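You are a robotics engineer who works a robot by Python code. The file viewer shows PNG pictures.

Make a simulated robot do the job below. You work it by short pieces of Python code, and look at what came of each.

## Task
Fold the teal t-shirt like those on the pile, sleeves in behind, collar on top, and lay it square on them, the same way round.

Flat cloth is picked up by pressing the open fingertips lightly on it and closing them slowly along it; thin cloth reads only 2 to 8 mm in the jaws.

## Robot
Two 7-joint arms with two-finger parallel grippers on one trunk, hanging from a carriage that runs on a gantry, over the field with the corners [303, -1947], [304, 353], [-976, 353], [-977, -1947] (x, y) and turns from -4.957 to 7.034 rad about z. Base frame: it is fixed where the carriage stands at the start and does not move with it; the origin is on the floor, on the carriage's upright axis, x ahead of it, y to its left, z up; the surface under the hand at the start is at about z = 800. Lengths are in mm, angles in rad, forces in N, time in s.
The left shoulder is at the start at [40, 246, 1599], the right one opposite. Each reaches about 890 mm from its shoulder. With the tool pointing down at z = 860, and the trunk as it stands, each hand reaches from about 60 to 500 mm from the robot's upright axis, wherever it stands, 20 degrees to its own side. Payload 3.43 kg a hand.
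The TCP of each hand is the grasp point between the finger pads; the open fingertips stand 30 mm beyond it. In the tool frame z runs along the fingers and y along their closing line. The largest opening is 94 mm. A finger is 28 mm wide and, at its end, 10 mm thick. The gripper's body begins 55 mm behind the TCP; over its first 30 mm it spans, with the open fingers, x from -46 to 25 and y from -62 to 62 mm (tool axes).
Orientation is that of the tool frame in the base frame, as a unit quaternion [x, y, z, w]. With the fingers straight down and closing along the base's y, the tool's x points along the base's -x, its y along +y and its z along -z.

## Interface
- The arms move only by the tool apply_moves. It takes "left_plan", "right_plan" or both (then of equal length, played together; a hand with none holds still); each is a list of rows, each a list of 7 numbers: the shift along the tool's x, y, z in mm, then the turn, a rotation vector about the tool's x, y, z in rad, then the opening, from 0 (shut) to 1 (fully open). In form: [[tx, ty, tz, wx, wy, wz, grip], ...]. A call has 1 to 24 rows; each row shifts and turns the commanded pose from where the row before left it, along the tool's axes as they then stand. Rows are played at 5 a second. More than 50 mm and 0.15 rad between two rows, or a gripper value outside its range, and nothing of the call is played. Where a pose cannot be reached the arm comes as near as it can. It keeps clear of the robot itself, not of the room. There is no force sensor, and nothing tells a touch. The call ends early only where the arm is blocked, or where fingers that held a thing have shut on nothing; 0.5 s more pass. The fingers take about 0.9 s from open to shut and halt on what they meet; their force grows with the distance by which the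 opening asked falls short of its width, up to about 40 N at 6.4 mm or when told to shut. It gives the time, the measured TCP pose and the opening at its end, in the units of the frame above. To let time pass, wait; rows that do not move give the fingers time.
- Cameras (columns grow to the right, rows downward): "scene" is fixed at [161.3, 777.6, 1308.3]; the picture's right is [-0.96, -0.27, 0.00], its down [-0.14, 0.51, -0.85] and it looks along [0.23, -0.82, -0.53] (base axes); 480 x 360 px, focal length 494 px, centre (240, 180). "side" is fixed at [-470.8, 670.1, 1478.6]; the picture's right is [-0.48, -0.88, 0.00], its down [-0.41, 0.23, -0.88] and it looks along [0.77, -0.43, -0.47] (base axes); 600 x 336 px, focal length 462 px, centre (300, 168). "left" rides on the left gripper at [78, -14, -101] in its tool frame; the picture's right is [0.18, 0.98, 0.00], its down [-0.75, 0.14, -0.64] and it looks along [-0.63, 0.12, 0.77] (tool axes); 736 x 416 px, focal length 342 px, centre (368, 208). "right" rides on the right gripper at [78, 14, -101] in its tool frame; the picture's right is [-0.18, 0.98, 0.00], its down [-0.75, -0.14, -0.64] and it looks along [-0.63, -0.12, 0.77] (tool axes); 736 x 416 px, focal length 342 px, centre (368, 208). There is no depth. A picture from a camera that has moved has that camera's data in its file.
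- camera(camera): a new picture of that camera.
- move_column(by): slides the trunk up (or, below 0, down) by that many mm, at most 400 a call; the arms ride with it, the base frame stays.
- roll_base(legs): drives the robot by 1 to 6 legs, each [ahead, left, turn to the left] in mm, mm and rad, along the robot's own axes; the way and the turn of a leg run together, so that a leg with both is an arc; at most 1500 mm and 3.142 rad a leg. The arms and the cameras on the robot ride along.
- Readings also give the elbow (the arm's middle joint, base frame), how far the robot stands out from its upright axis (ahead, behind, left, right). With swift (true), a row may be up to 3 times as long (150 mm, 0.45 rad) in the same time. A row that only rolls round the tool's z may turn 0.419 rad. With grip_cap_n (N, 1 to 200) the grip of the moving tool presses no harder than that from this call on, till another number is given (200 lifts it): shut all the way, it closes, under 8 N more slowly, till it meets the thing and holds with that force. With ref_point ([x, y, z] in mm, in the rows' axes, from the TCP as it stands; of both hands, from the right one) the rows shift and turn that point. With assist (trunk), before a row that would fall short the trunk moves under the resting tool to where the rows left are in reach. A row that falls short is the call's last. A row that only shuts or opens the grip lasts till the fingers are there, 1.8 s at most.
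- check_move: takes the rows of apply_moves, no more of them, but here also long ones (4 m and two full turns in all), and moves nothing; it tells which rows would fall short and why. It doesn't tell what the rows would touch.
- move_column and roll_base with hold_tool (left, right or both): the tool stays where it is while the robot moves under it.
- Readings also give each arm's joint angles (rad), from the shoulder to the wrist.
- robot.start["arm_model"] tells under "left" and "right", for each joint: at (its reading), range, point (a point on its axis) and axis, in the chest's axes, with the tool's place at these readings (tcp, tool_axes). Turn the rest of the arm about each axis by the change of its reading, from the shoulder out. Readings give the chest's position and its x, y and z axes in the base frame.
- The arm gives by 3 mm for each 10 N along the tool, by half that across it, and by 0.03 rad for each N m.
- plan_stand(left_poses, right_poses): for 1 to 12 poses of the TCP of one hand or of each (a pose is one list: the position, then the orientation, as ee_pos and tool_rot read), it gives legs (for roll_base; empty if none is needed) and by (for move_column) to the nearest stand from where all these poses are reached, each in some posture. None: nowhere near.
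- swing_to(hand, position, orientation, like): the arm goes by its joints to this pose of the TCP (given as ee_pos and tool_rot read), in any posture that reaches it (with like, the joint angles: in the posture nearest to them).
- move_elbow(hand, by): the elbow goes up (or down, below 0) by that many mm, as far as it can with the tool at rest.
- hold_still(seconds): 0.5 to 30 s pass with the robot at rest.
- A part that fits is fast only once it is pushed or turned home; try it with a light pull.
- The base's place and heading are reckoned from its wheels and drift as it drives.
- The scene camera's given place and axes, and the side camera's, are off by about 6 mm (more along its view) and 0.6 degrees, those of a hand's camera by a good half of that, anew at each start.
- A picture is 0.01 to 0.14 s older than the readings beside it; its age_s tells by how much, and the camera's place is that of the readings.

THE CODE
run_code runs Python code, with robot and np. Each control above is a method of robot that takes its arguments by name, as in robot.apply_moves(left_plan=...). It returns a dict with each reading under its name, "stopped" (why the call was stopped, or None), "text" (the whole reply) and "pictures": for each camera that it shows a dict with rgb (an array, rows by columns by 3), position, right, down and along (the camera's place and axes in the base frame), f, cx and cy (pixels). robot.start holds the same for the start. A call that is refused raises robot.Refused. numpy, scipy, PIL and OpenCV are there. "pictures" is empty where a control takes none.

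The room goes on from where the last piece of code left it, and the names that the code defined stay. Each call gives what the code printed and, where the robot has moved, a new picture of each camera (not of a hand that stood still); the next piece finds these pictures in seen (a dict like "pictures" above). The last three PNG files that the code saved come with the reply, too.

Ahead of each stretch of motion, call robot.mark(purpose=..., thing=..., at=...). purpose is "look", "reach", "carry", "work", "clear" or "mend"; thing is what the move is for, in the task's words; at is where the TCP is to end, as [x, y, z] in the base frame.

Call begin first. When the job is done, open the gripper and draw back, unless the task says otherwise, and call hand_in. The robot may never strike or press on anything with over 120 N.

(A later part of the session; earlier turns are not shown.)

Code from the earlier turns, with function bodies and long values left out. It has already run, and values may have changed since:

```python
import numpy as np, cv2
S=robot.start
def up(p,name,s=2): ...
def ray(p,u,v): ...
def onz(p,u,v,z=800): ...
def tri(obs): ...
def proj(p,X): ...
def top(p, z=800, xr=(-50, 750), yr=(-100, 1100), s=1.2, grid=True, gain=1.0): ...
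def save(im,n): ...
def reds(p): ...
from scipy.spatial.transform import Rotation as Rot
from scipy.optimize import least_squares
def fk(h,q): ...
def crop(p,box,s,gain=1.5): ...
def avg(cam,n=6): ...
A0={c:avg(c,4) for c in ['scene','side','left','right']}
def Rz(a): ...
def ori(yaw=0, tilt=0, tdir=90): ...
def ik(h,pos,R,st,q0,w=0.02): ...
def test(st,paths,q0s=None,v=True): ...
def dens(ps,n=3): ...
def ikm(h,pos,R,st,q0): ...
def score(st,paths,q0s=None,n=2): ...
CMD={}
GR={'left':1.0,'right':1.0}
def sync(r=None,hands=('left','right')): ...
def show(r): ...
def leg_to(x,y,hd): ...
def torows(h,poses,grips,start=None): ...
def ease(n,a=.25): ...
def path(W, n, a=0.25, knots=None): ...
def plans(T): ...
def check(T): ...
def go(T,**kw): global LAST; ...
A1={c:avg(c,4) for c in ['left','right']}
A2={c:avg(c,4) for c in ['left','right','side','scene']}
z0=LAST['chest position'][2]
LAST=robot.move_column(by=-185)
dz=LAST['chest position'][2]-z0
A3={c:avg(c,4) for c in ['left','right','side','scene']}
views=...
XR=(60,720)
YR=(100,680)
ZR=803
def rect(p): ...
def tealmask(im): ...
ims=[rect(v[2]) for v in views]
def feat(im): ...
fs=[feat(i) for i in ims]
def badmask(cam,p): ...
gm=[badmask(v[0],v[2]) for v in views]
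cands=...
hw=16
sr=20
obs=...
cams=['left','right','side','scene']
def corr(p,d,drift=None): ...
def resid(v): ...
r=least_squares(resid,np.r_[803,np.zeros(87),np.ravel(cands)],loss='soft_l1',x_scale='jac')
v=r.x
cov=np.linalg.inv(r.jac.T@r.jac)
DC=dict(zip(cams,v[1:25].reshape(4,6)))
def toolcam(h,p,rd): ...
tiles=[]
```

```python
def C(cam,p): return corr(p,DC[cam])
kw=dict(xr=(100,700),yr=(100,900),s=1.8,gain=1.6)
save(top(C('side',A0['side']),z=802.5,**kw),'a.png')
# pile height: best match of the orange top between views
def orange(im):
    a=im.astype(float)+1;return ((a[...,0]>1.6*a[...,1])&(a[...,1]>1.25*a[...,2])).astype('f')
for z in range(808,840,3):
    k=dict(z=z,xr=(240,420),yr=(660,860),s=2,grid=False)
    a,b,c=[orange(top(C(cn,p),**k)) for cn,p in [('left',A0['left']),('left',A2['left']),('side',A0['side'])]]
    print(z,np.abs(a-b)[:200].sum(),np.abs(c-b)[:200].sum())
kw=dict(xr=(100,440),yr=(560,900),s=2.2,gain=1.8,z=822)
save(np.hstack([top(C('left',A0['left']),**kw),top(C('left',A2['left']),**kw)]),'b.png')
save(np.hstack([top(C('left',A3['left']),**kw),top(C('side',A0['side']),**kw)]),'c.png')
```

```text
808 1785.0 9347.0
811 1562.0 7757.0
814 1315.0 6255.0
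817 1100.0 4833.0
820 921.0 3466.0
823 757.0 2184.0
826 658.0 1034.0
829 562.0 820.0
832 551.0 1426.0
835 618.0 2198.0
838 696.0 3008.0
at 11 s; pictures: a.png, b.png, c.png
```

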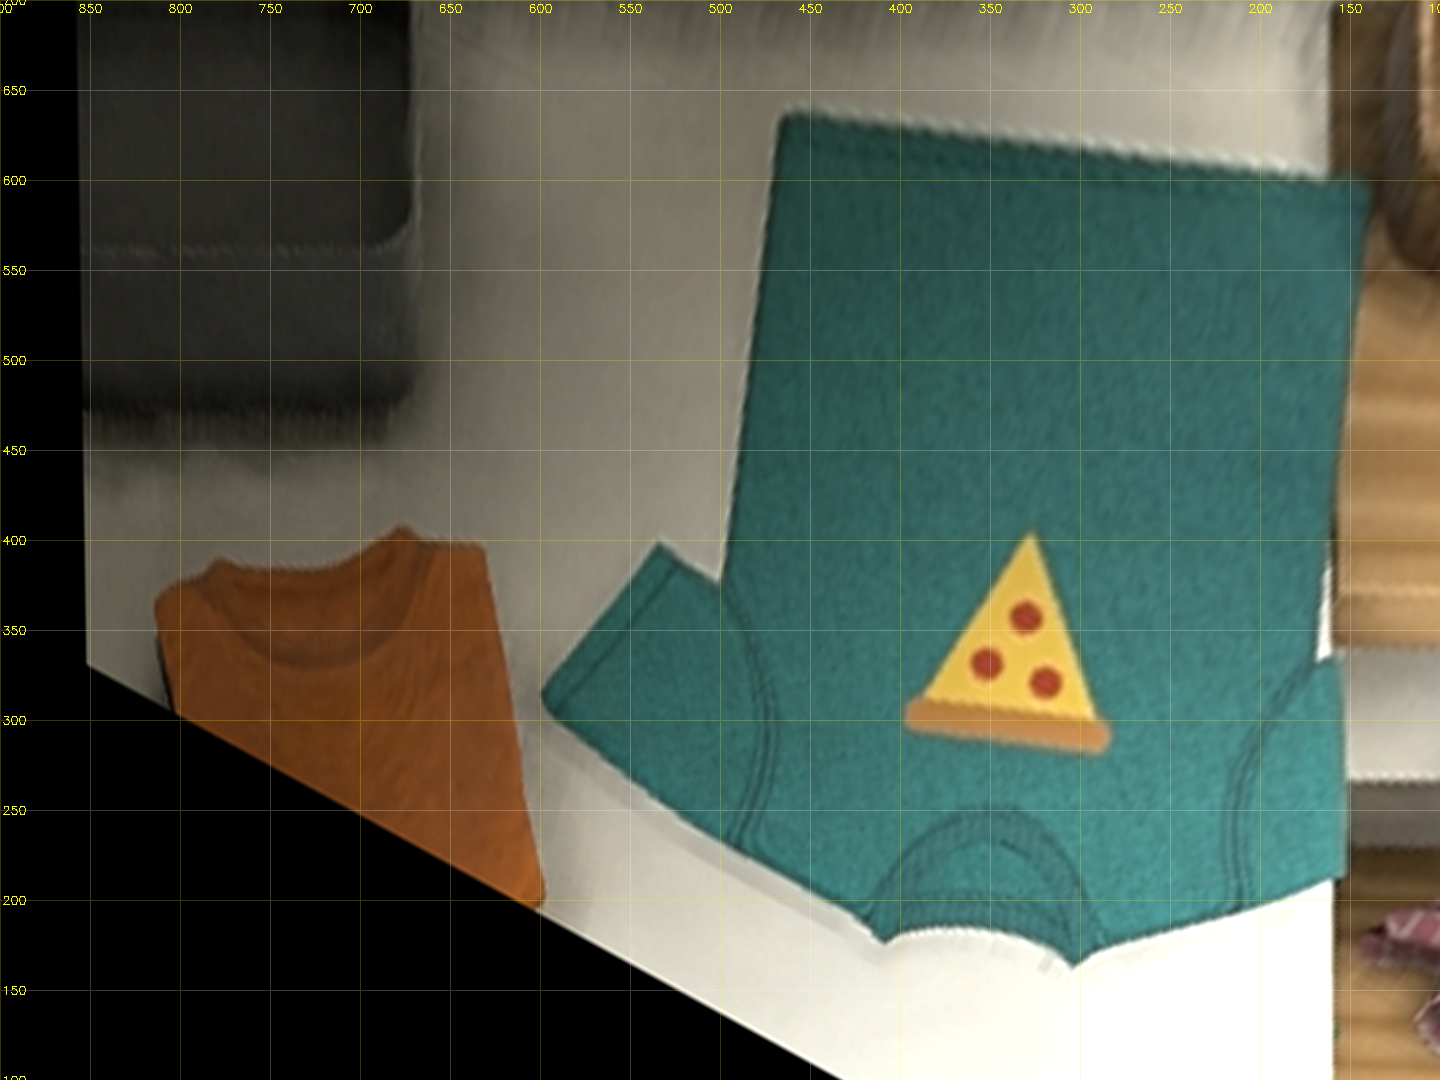

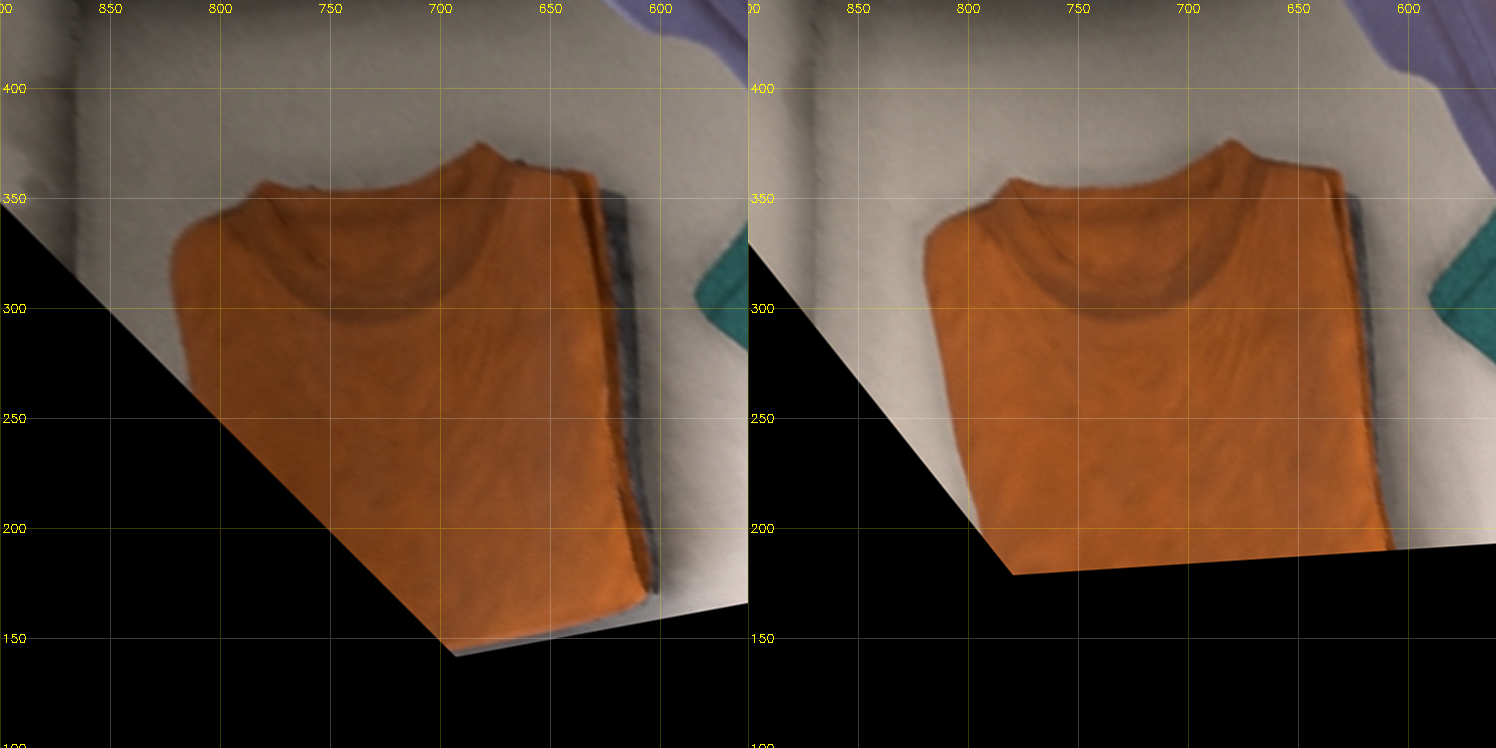

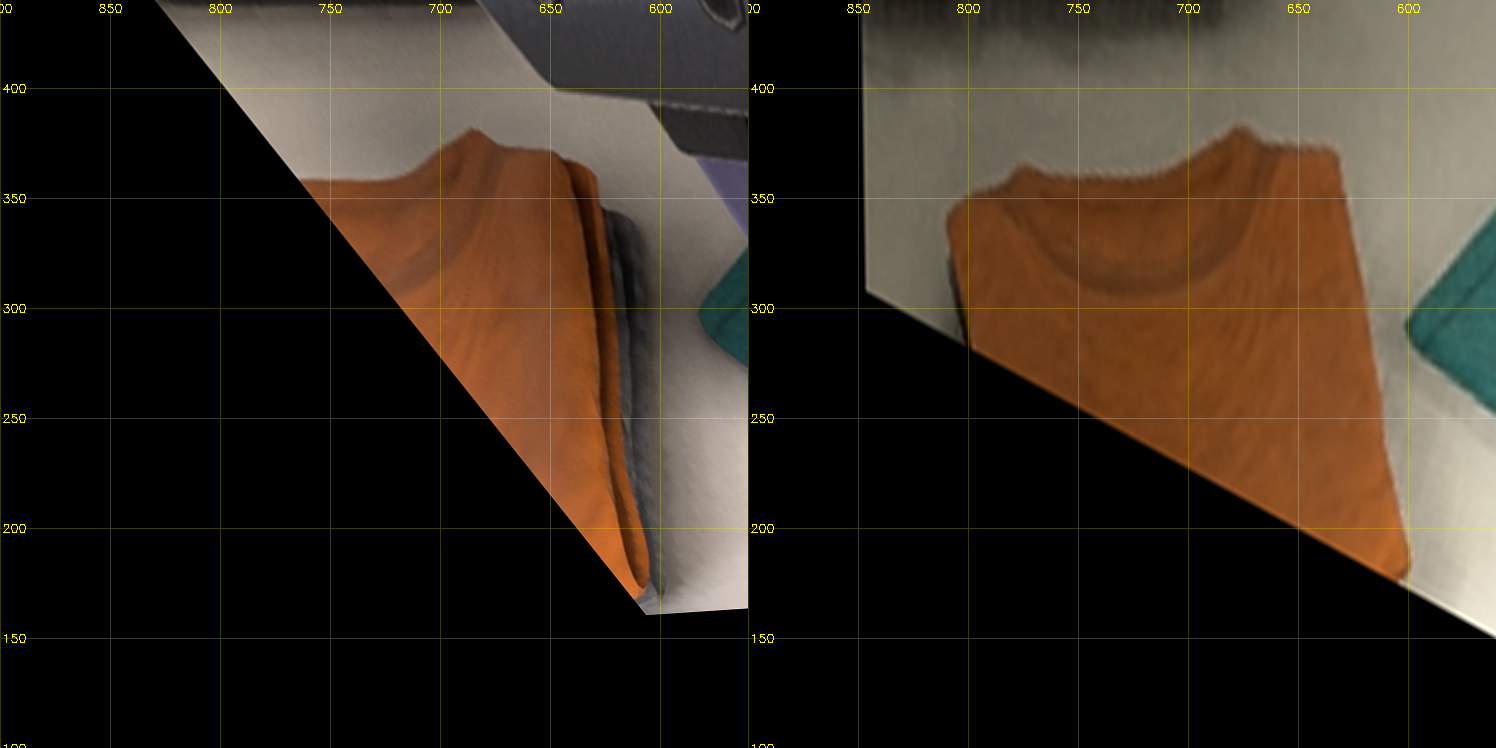

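```python
sync()
robot.mark(purpose='reach',thing='teal t-shirt',at=[227,441,830])
T=path({'left':[((227,441,830.5),ori(-7),0.6)],'right':[((607.5,395.7,830.5),ori(-7),0.6)]},7,a=.5)
r=go(T)
```

```text
t 12.6 stopped None base [297.3, -143.9, 1.516] chest z 1414.4
  left [227.2, 441.8, 832.3] d [0.2 0.8 1.8] dR [-0.004  0.004 -0.004] gap 56.1 q [0.6, -0.113, -0.257, 0.675, -0.175, -1.285, -1.197] el [112.0, 126.0, 1154.0]
  right [607.5, 396.7, 832.6] d [0.  1.  2.1] dR [ 0.002 -0.004  0.004] gap 55.8 q [0.428, -0.035, 0.082, 0.963, 0.361, -1.375, 1.22] el [546.0, 56.0, 1119.0]
at 13 s; pictures: scene, right, left, side
```

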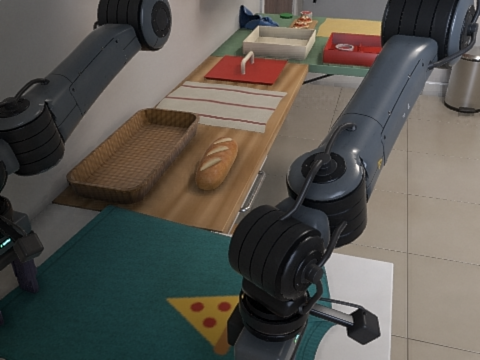

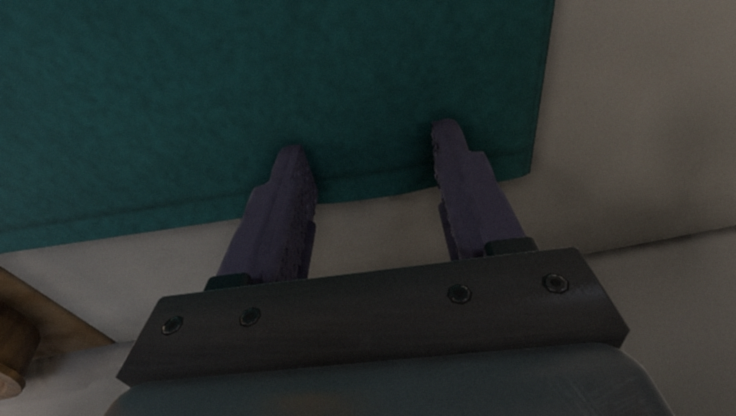

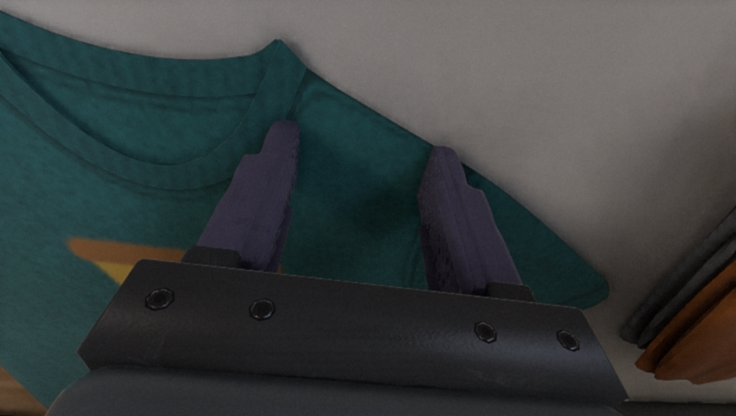

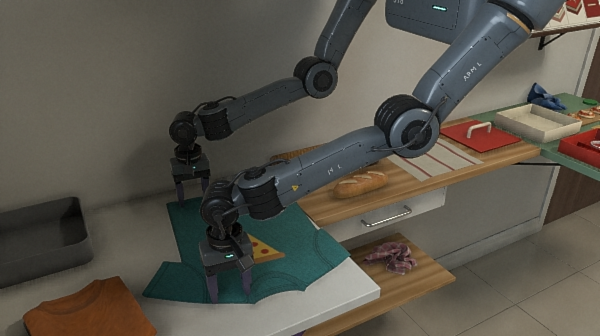

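```python
def pinch(hands,n=9,rise=0.6):
    T={}
    for h in hands:
        p,R=CMD[h];g=np.r_[np.linspace(GR[h],0.13,n+1)[1:],0,0,0]
        T[h]=([(p+[0,0,rise*min(1,(i+1)/(n+1))],R) for i in range(len(g))],g)
    return go(T)
robot.mark(purpose='reach',thing='teal t-shirt',at=[227,441,831])
r=pinch(['left','right'],8)
```

```text
t 22.6 stopped None base [297.3, -143.9, 1.516] chest z 1414.1
  left [227.7, 442.6, 832.6] d [0.7 1.6 1.5] dR [-0.002  0.    -0.002] gap 5.0 q [0.6, -0.115, -0.251, 0.677, -0.18, -1.283, -1.196] el [112.0, 126.0, 1154.0]
  right [607.5, 396.6, 832.8] d [0.  0.9 1.7] dR [ 0.004 -0.008  0.   ] gap 4.3 q [0.424, -0.035, 0.079, 0.97, 0.367, -1.374, 1.22] el [545.0, 55.0, 1118.0]
at 23 s; pictures: scene, right, left, side
```

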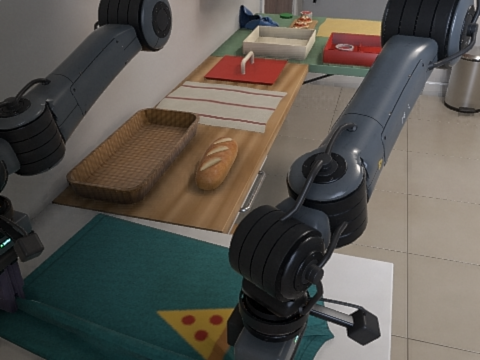

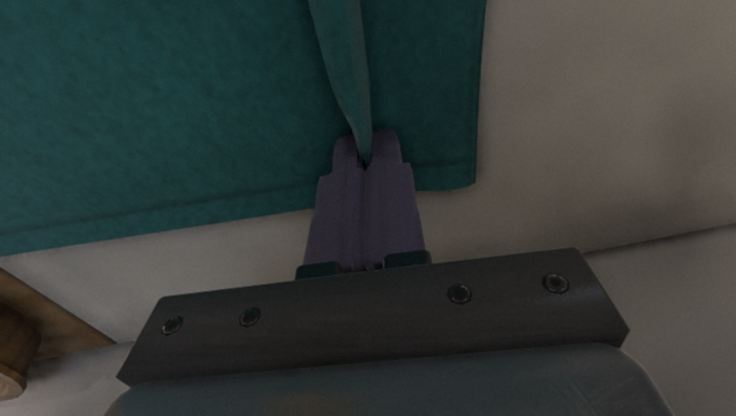

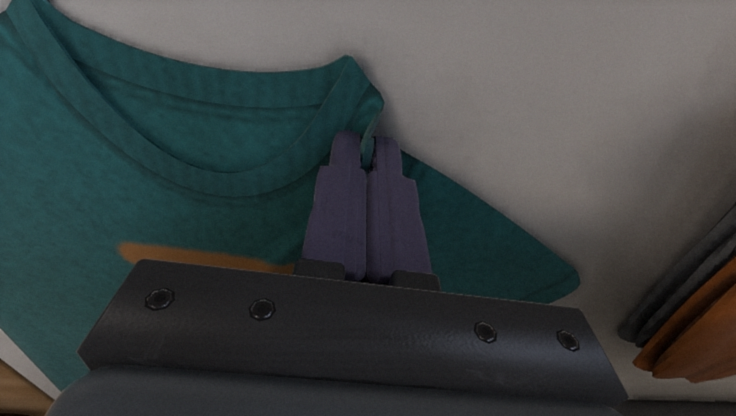

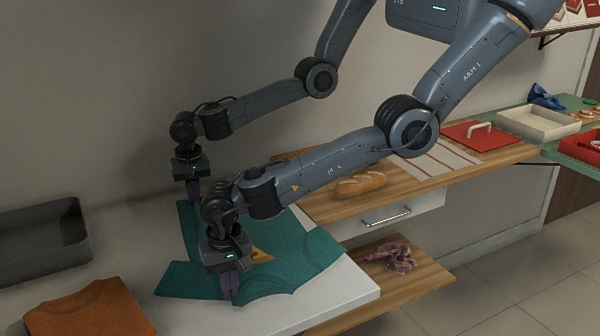

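```python
def pair(c,z,yaw,d,tilt,g=0.0,tdir=None):
    u=np.array([np.cos(np.radians(yaw)),np.sin(np.radians(yaw)),0]);c=np.array([c[0],c[1],z],float);R=ori(yaw,tilt,90+yaw if tdir is None else tdir)
    return (c-u*d/2,R,g),(c+u*d/2,R,g)
def both(lst): return {'left':[a for a,b in lst],'right':[b for a,b in lst]}
def checklong(W):
    r=robot.check_move(**{h+'_plan':torows(h,[(p,R) for p,R,g in w],[g for p,R,g in w]) for h,w in W.items()});print(r['text'])
d0=np.linalg.norm(CMD['left'][0]-CMD['right'][0]);print(d0)
up_=[pair((412,428),900,-6,385,3),pair((392,495),1040,-3,386,18),pair((370,583),1180,0,386,35)]
dn=[pair((370,400),1000,0,386,45),pair((370,190),835,0,386,55)]
checklong(both(up_+dn))
T=path(both(up_),20,a=.3);r=check(T)
```

```text
383.18708224573544
every row is in reach
left_plan max step 24.7 mm 0.045 rad
right_plan max step 26.3 mm 0.045 rad
every row is in reach
at 23 s; pictures: scene, side
```

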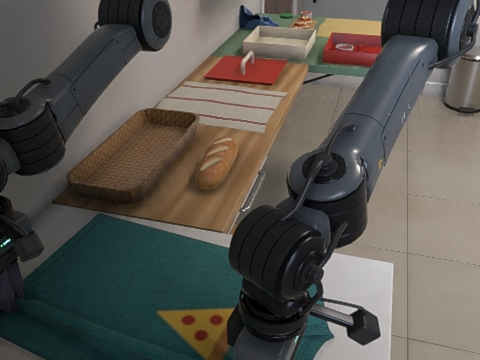

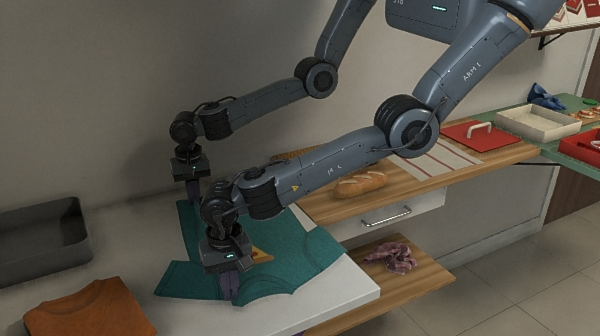

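```python
robot.mark(purpose='work',thing='teal t-shirt',at=[177,583,1180])
r=go(T)
def look(cams=('side',),n=3):
    return {c:C(c,avg(c,n)) for c in cams}
B=look(('side','scene','left','right'))
crop(B['side'],(0,0,400,336),3,1.6).save('a.png')
```

```text
t 27.1 stopped None base [297.3, -143.9, 1.516] chest z 1414.1
  left [178.7, 583.4, 1179.3] d [ 1.7  0.4 -0.7] dR [-0.005  0.004 -0.007] gap 4.7 q [0.744, 0.014, -0.218, 1.372, -0.241, -1.508, -1.079] el [70.0, 166.0, 1186.0]
  right [562.0, 583.0, 1178.9] d [-1.   0.  -1.1] dR [-0.002 -0.003 -0.005] gap 4.3 q [0.775, -0.082, -0.028, 1.288, 0.41, -1.447, 1.162] el [531.0, 147.0, 1195.0]
at 28 s; pictures: scene, right, left, side, a.png
```

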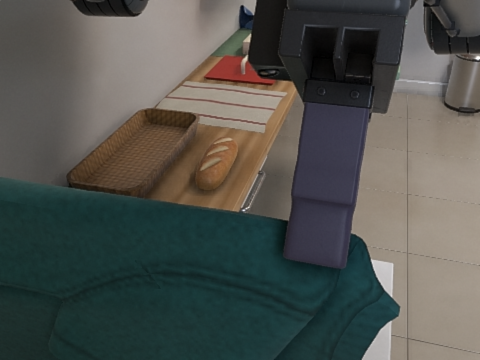

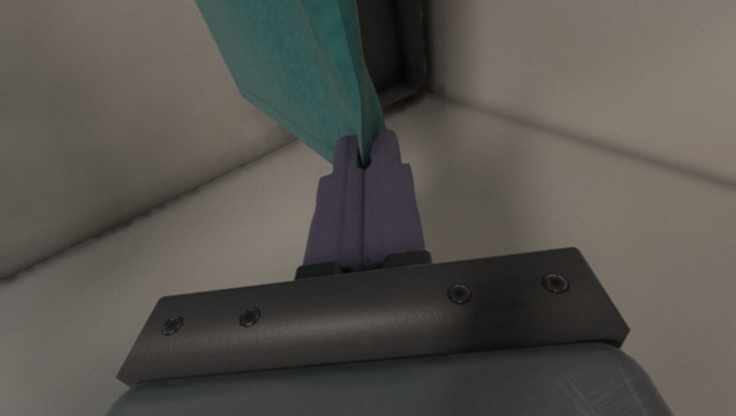

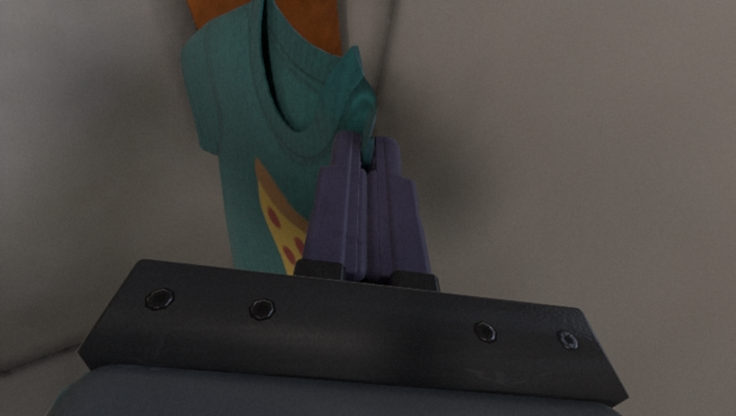

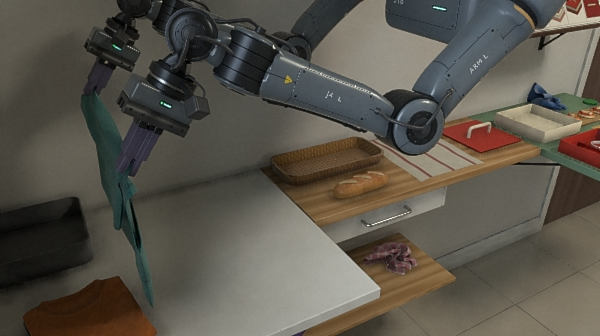

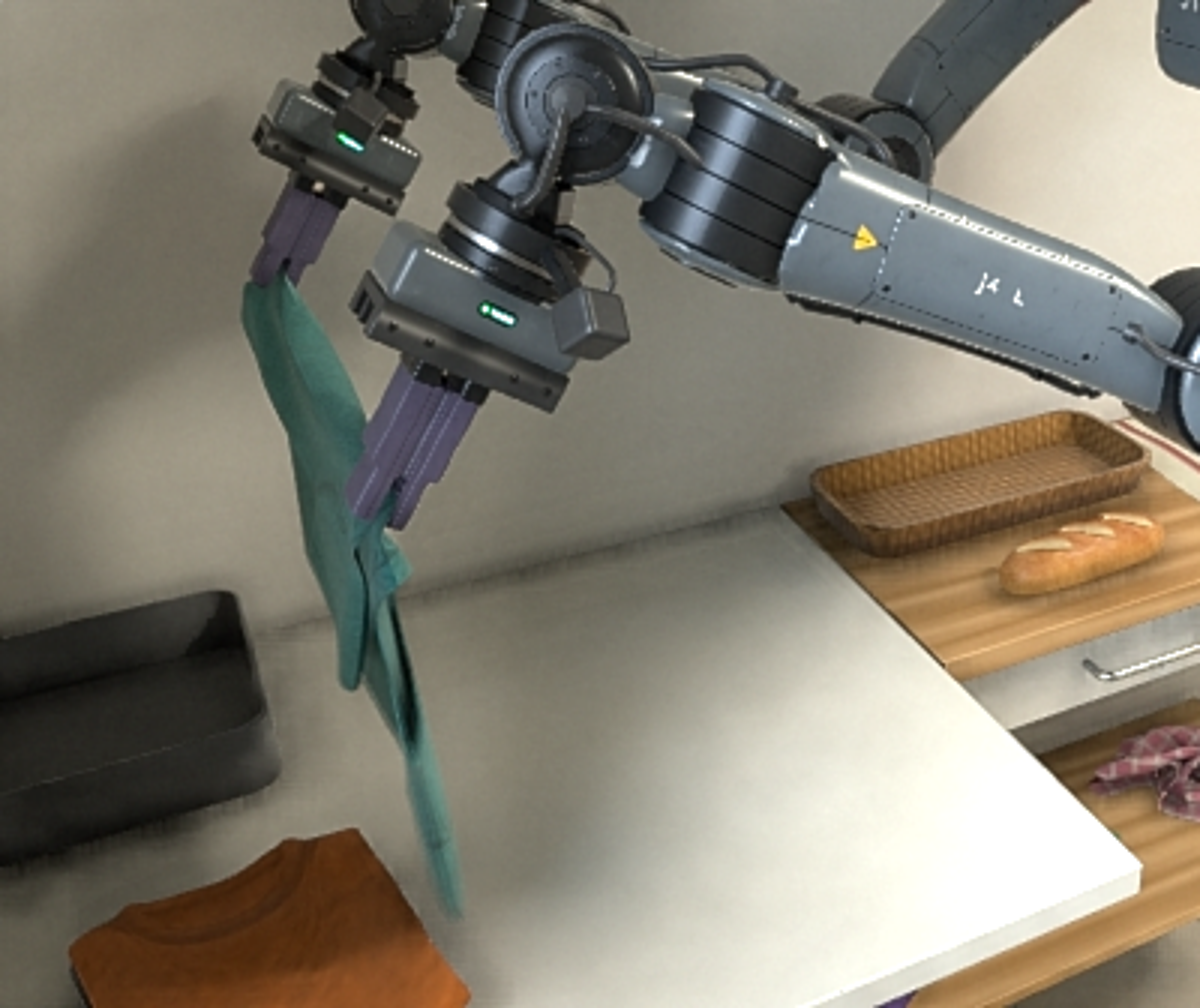

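```python
o,d=ray(B['side'],459/3,917/3)
for x in(230,250,270): print('tip',(o+d*(x-o[0])/d[0]).round(0))
print(tri([(B['side'],459/3,917/3),(B['left'],184,50)]))
kw=dict(xr=(500,760),yr=(-60,220),s=2,gain=1.4)
save(np.vstack([np.hstack([top(C(c,p),z=z,**kw) for c,p in[('side',A0['side']),('scene',A0['scene']),('right',A2['right'])]]) for z in(835,850)]),'a.png')
u=np.array([np.cos(np.radians(10)),np.sin(np.radians(10))])
def pairL(l,z,yaw,d,tilt,g=0.0):
    u=np.array([np.cos(np.radians(yaw)),np.sin(np.radians(yaw))]);return pair(np.array(l)+u*d/2,z,yaw,d,tilt,g)
dn=[pairL((174,545),1160,3,386,37),pairL((155,440),1062,10,386,42),pairL((172,335),955,10,386,47),pairL((190,225),850,10,386,52),pairL((193,208),838,10,386,53)]
checklong(both(dn))
T=path(both(dn),24,a=.2);r=check(T)
```

```text
tip [230. 592. 841.]
tip [250. 590. 823.]
tip [270. 588. 805.]
(array([232.7, 592.5, 839.2]), [1.0, 1.0])
every row is in reach
left_plan max step 25.4 mm 0.027 rad
right_plan max step 26.3 mm 0.027 rad
every row is in reach
at 28 s; pictures: scene, side, a.png
```

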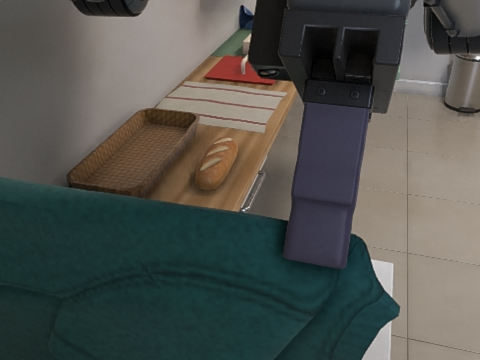

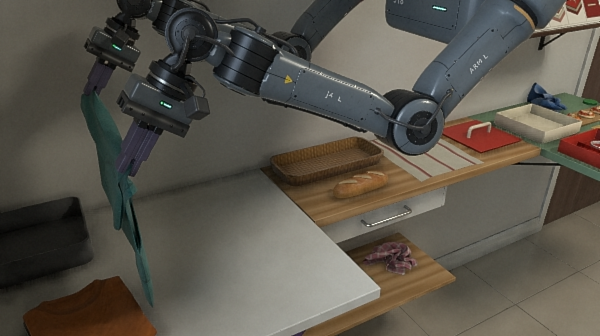

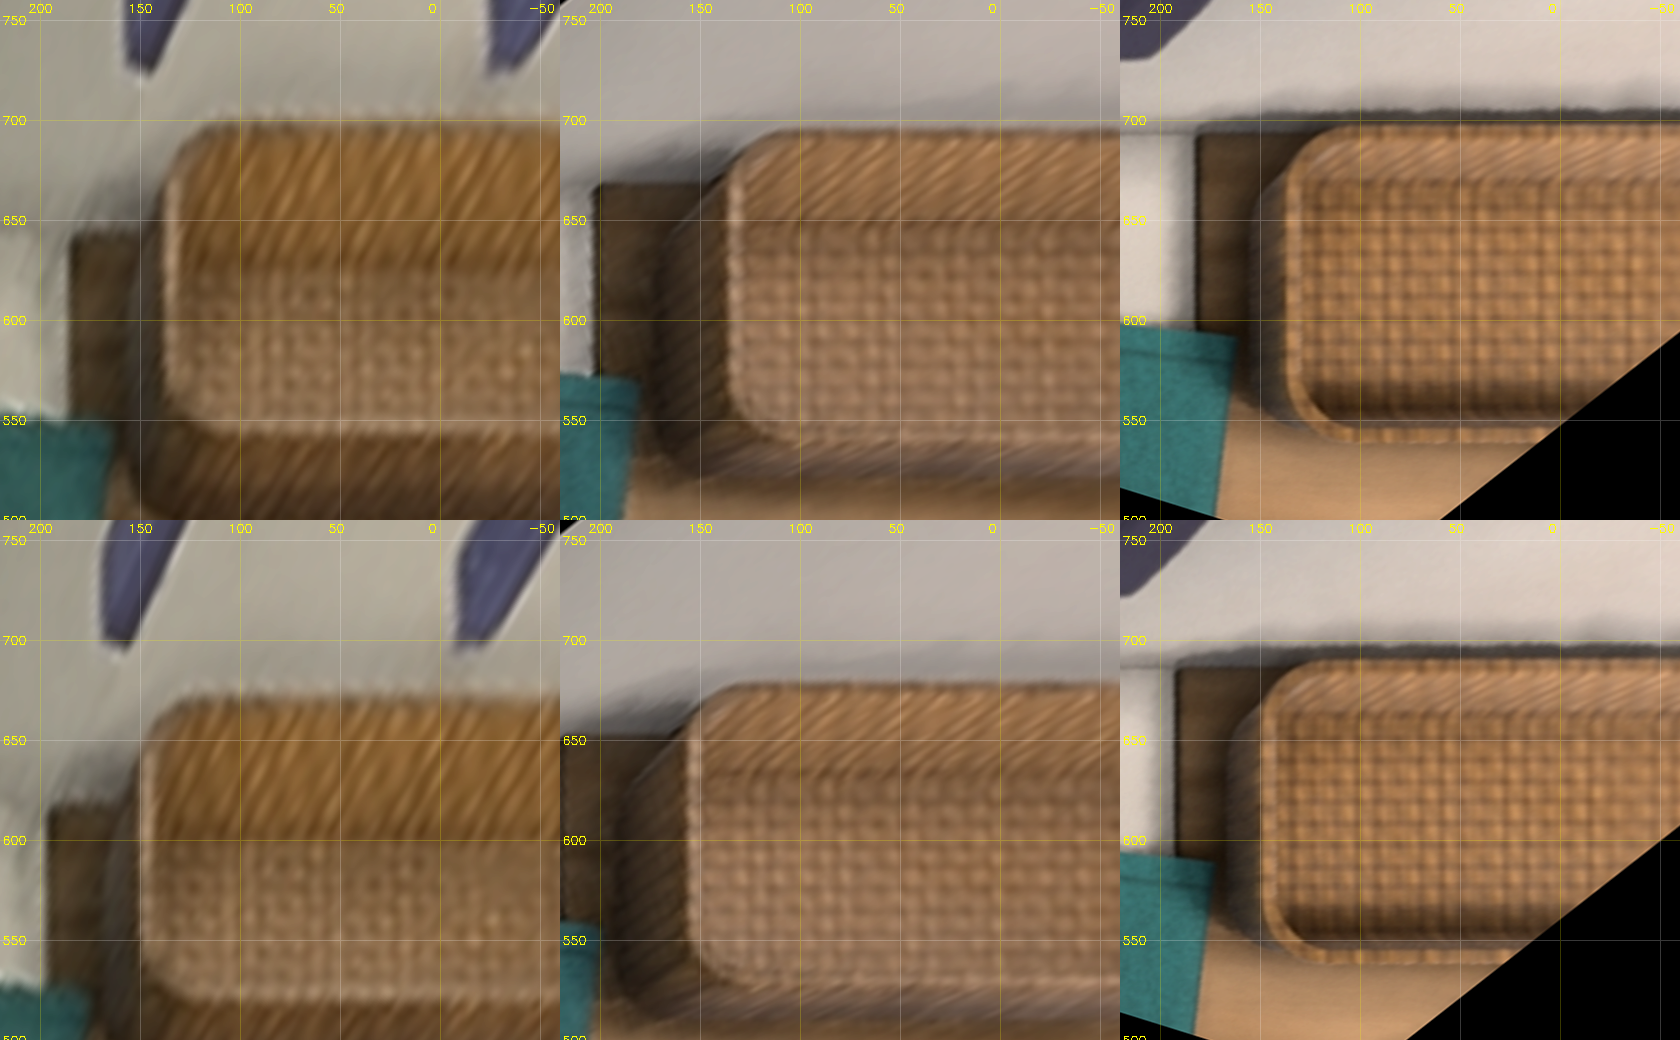

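```python
dn=[pairL((175,570),1145,1.5,385,36),pairL((160,468),1062,9,385,42),pairL((173,340),950,10,385,47),pairL((191,220),850,10,385,52),pairL((194,201),838,10,385,53)]
T=path(both(dn),24,a=.2);r=check(T)
if 'every row' in r['text']:
    robot.mark(purpose='work',thing='teal t-shirt',at=[194,201,838])
    r=go(T)
    B=look(('side','scene','left','right'))
    crop(B['side'],(100,120,440,336),4,1.6).save('a.png')
    save(top(B['side'],z=803,xr=(60,700),yr=(100,700),s=1.6,gain=1.6),'b.png')
```

```text
left_plan max step 26.8 mm 0.032 rad
right_plan max step 26.0 mm 0.032 rad
every row is in reach
t 34.3 stopped None base [297.3, -143.9, 1.516] chest z 1413.8
  left [192.6, 201.5, 838.2] d [-1.4  0.5  0.2] dR [-0.005  0.008 -0.003] gap 4.7 q [0.265, 0.391, -1.744, 1.515, 1.452, -0.92, -0.939] el [-42.0, -0.0, 1099.0]
  right [572.2, 267.3, 837.2] d [-1.  -0.6 -0.8] dR [-0.003 -0.005 -0.003] gap 4.3 q [-0.377, -0.014, 0.187, 1.648, -0.379, -0.354, 1.496] el [542.0, -209.0, 1087.0]
at 34 s; pictures: scene, right, left, side, a.png, b.png
```

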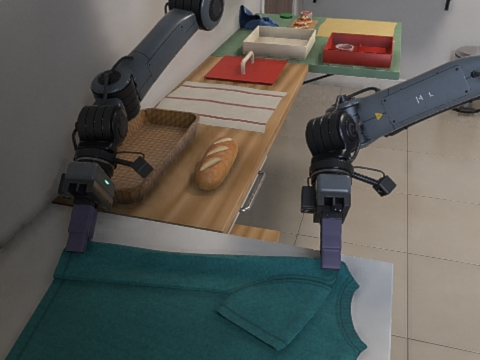

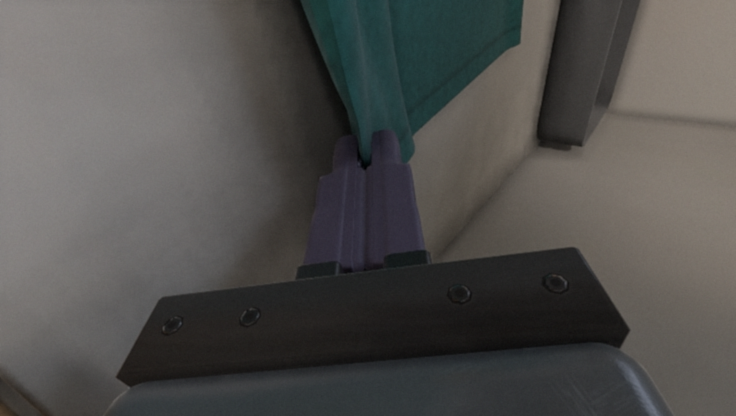

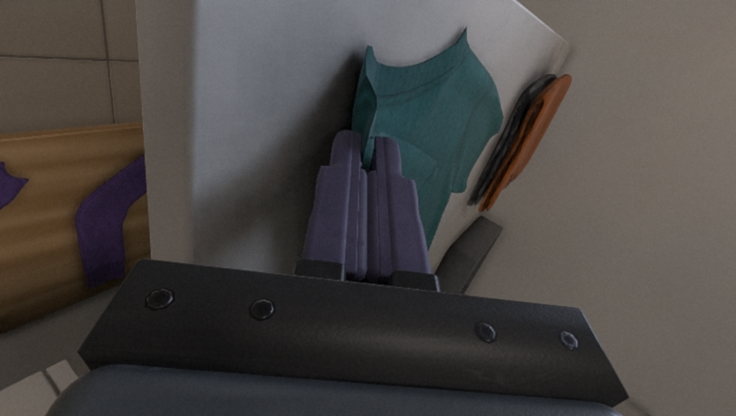

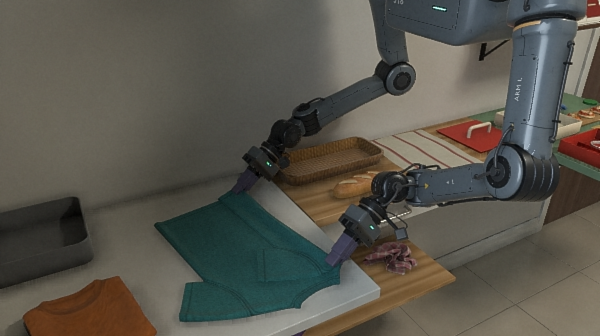

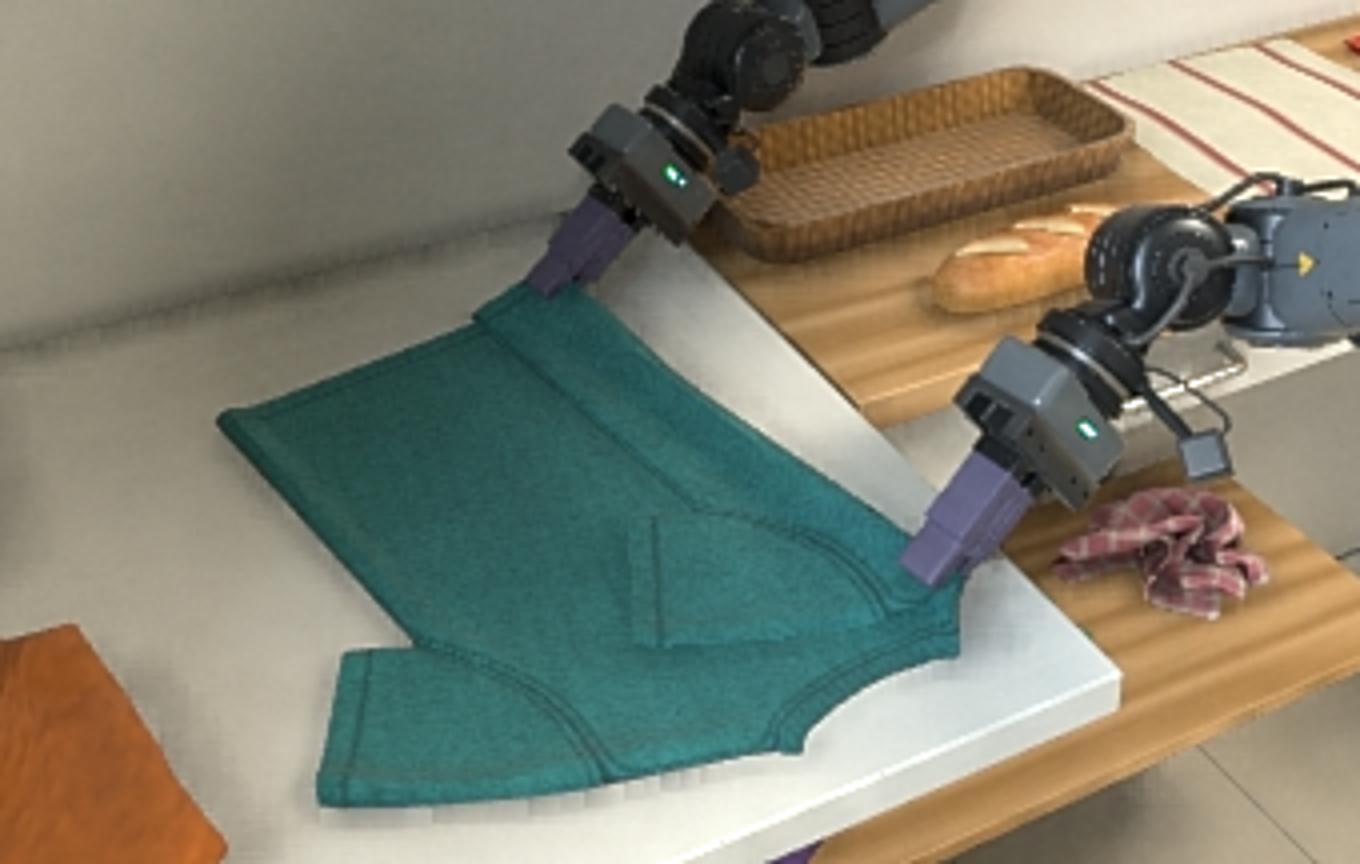

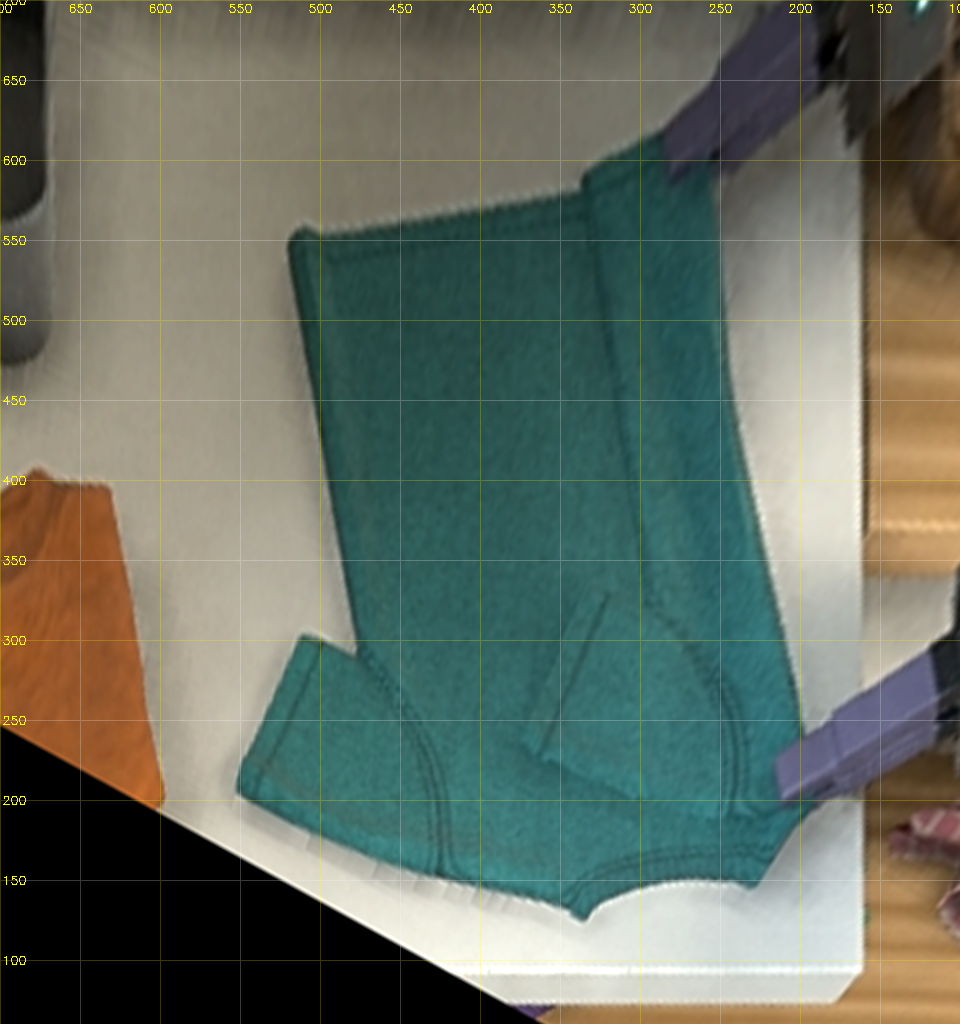

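```python
O=np.array([136.,282.]);YW=10.
def W(ax,lat,z):
    a=np.radians(YW);return np.array([O[0]+ax*np.cos(a)-lat*np.sin(a),O[1]+ax*np.sin(a)+lat*np.cos(a),z])
def ot(t): return ori(YW,t,90+YW)
qs={h:LAST[h+'_joint angles'] for h in CMD}
p2={'left':[(W(125,228,830),ot(0)),(W(125,92,930),ot(10)),(W(125,-55,846),ot(50))],'right':[(W(428,145,830),ot(0)),(W(428,92,865),ot(10)),(W(428,31,842),ot(50))]}
for by,tz in [(-140,1414),(-140,1320),(-140,1280),(-140,1240),(-60,1414),(-30,1414),(-60,1350)]:
    print(by,tz,[tuple(map(str,r)) for r in score((297.5,by,1.516,tz),p2,n=4)])
```

```text
-140 1414 [('l', '0.15', '8.1', '29.3', '293', '490'), ('r', '0.16', '3.8', '16.1', '587', '477')]
-140 1320 [('l', '0.2', '8.8', '1.0', '293', '526'), ('r', '0.23', '4.8', '0.1', '589', '498')]
-140 1280 [('l', '0.09', '8.2', '0.1', '293', '528'), ('r', '0.18', '5.5', '0.0', '590', '498')]
-140 1240 [('l', '0.02', '8.1', '2.3', '293', '528'), ('r', '0.09', '6.0', '0.1', '590', '498')]
-60 1414 [('l', '0.25', '8.7', '0.1', '294', '528'), ('r', '0.27', '4.3', '0.1', '588', '498')]
-30 1414 [('l', '0.27', '8.4', '0.0', '293', '528'), ('r', '0.26', '4.4', '0.0', '588', '498')]
-60 1350 [('l', '0.19', '7.8', '0.0', '293', '528'), ('r', '0.18', '5.0', '0.0', '590', '498')]
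at 34 s; pictures: none, as the robot has not moved
```

```python
def release(hands,g=0.22):
    return go({h:([CMD[h]],[g]) for h in hands})
def back(h,d): p,R=CMD[h];return p-R.apply([0,0,d])
robot.mark(purpose='clear',thing='teal t-shirt',at=[float(x) for x in back('left',40)])
r=release(['left','right'],0.2)
fw=100*np.array([np.cos(1.516),np.sin(1.516),0])
Wp={}
for h,tg in [('left',W(125,228,900)),('right',W(428,145,900))]:
    p,R=CMD[h];b=back(h,38)
    Wp[h]=[(b,R,0.2),(b+[0,25,45],ot(38),0.3),(tg-fw,ot(0),0.4)]
T=path(Wp,15,a=.3);r=check(T)
if 'every row' in r['text']: r=go(T)
```

```text
t 35.2 stopped None base [297.3, -143.9, 1.516] chest z 1413.8
  left [192.3, 201.1, 838.1] d [-1.7  0.1  0.1] dR [-0.003 -0.001 -0.003] gap 18.6 q [0.265, 0.396, -1.745, 1.518, 1.445, -0.915, -0.925] el [-44.0, 0.0, 1099.0]
  right [572.3, 267.3, 837.2] d [-0.9 -0.6 -0.8] dR [-0.003 -0.005 -0.003] gap 19.2 q [-0.375, -0.012, 0.187, 1.648, -0.379, -0.354, 1.496] el [542.0, -209.0, 1087.0]
left_plan max step 36.7 mm 0.091 rad
right_plan max step 21.9 mm 0.091 rad
every row is in reach
t 38.8 stopped None base [297.3, -143.9, 1.516] chest z 1413.8
  left [213.8, 428.0, 899.8] d [-0.2 -0.4 -0.2] dR [ 0.004  0.002 -0.006] gap 36.6 q [0.483, -0.175, -0.274, 1.026, 0.66, -1.527, -1.686] el [131.0, 91.0, 1134.0]
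  right [526.0, 398.6, 899.1] d [-0.8 -0.7 -0.9] dR [ 0.    -0.002 -0.   ] gap 36.3 q [0.382, -0.019, -0.023, 1.213, -0.403, -1.599, 1.773] el [547.0, 43.0, 1111.0]
at 39 s; pictures: scene, right, left, side
```

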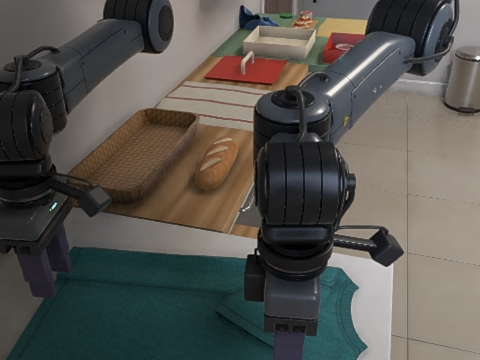

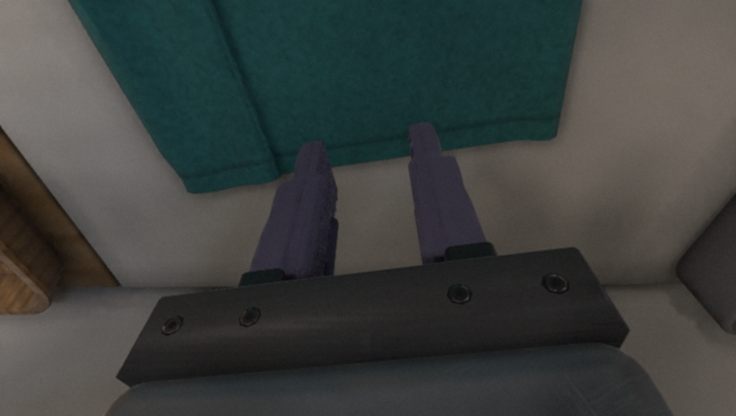

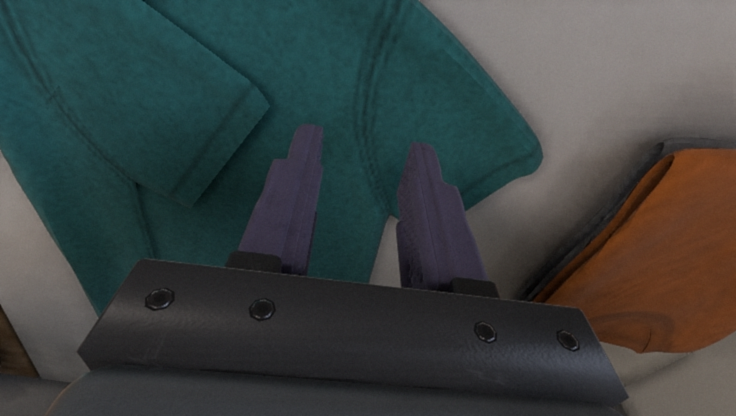

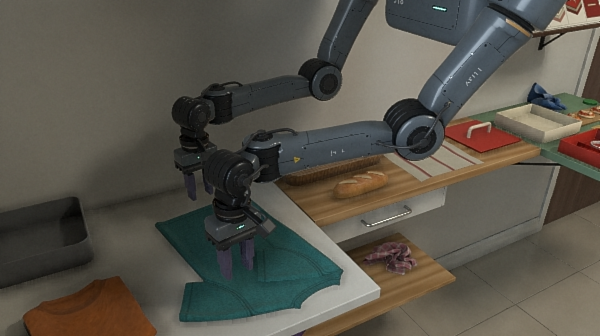

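```python
B1=look(('left','right','side','scene'))
def ride(r):
    # carry the commanded poses along with the chest
    global LAST
    c0=np.array(LAST['chest position']);R0=np.array(LAST['chest axes']).T;c1=np.array(r['chest position']);R1=np.array(r['chest axes']).T
    a=np.arctan2(R1[1,0],R1[0,0])-np.arctan2(R0[1,0],R0[0,0]);D=Rz(a)
    for h in CMD: CMD[h]=(D.apply(CMD[h][0]-c0)+c1,D*CMD[h][1])
    LAST=r;show(r)
robot.mark(purpose='reach',thing='teal t-shirt',at=[float(x) for x in W(125,228,831)])
ride(robot.roll_base(legs=[[100,7,0]]))
B2=look(('left','right','side','scene'))
def topS(p,z=803,ar=(-40,490),lr=(-130,300),s=1.8,gain=1.6):
    # top view in the shirt's frame (axis up, lateral to the left)
    q=dict(p);Ri=Rz(-np.radians(YW));q['position']=Ri.apply(np.array(p['position'])-[O[0],O[1],0])
    for k in['right','down','along']:q[k]=Ri.apply(p[k])
    return top(q,z=z,xr=ar,yr=lr,s=s,gain=gain)
def stackS(pl,pr,cut=300,**k):
    a,b=topS(pl,**k),topS(pr,**k);ar=k.get('ar',(-40,490));r=int((ar[1]-cut)*k.get('s',1.8));a[:r]=b[:r];return a
save(np.hstack([stackS(B1['left'],B1['right']),stackS(B2['left'],B2['right'])]),'a.png')
save(np.hstack([topS(B1['side']),topS(B1['scene'])]),'b.png')
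```

```text
t 40.2 stopped None base [296.0, -39.3, 1.518] chest z 1413.8
  left [212.4, 528.4, 900.3] d [-0.5 -0.1  0.3] dR [-0.004  0.002 -0.006] gap 36.6 q [0.487, -0.176, -0.269, 1.021, 0.658, -1.532, -1.686] el [130.0, 192.0, 1134.0]
  right [525.0, 498.9, 899.5] d [-0.7 -0.5 -0.5] dR [ 0.002 -0.002 -0.   ] gap 36.3 q [0.382, -0.019, -0.023, 1.215, -0.403, -1.597, 1.773] el [546.0, 142.0, 1111.0]
at 40 s; pictures: scene, right, left, side, a.png, b.png
```

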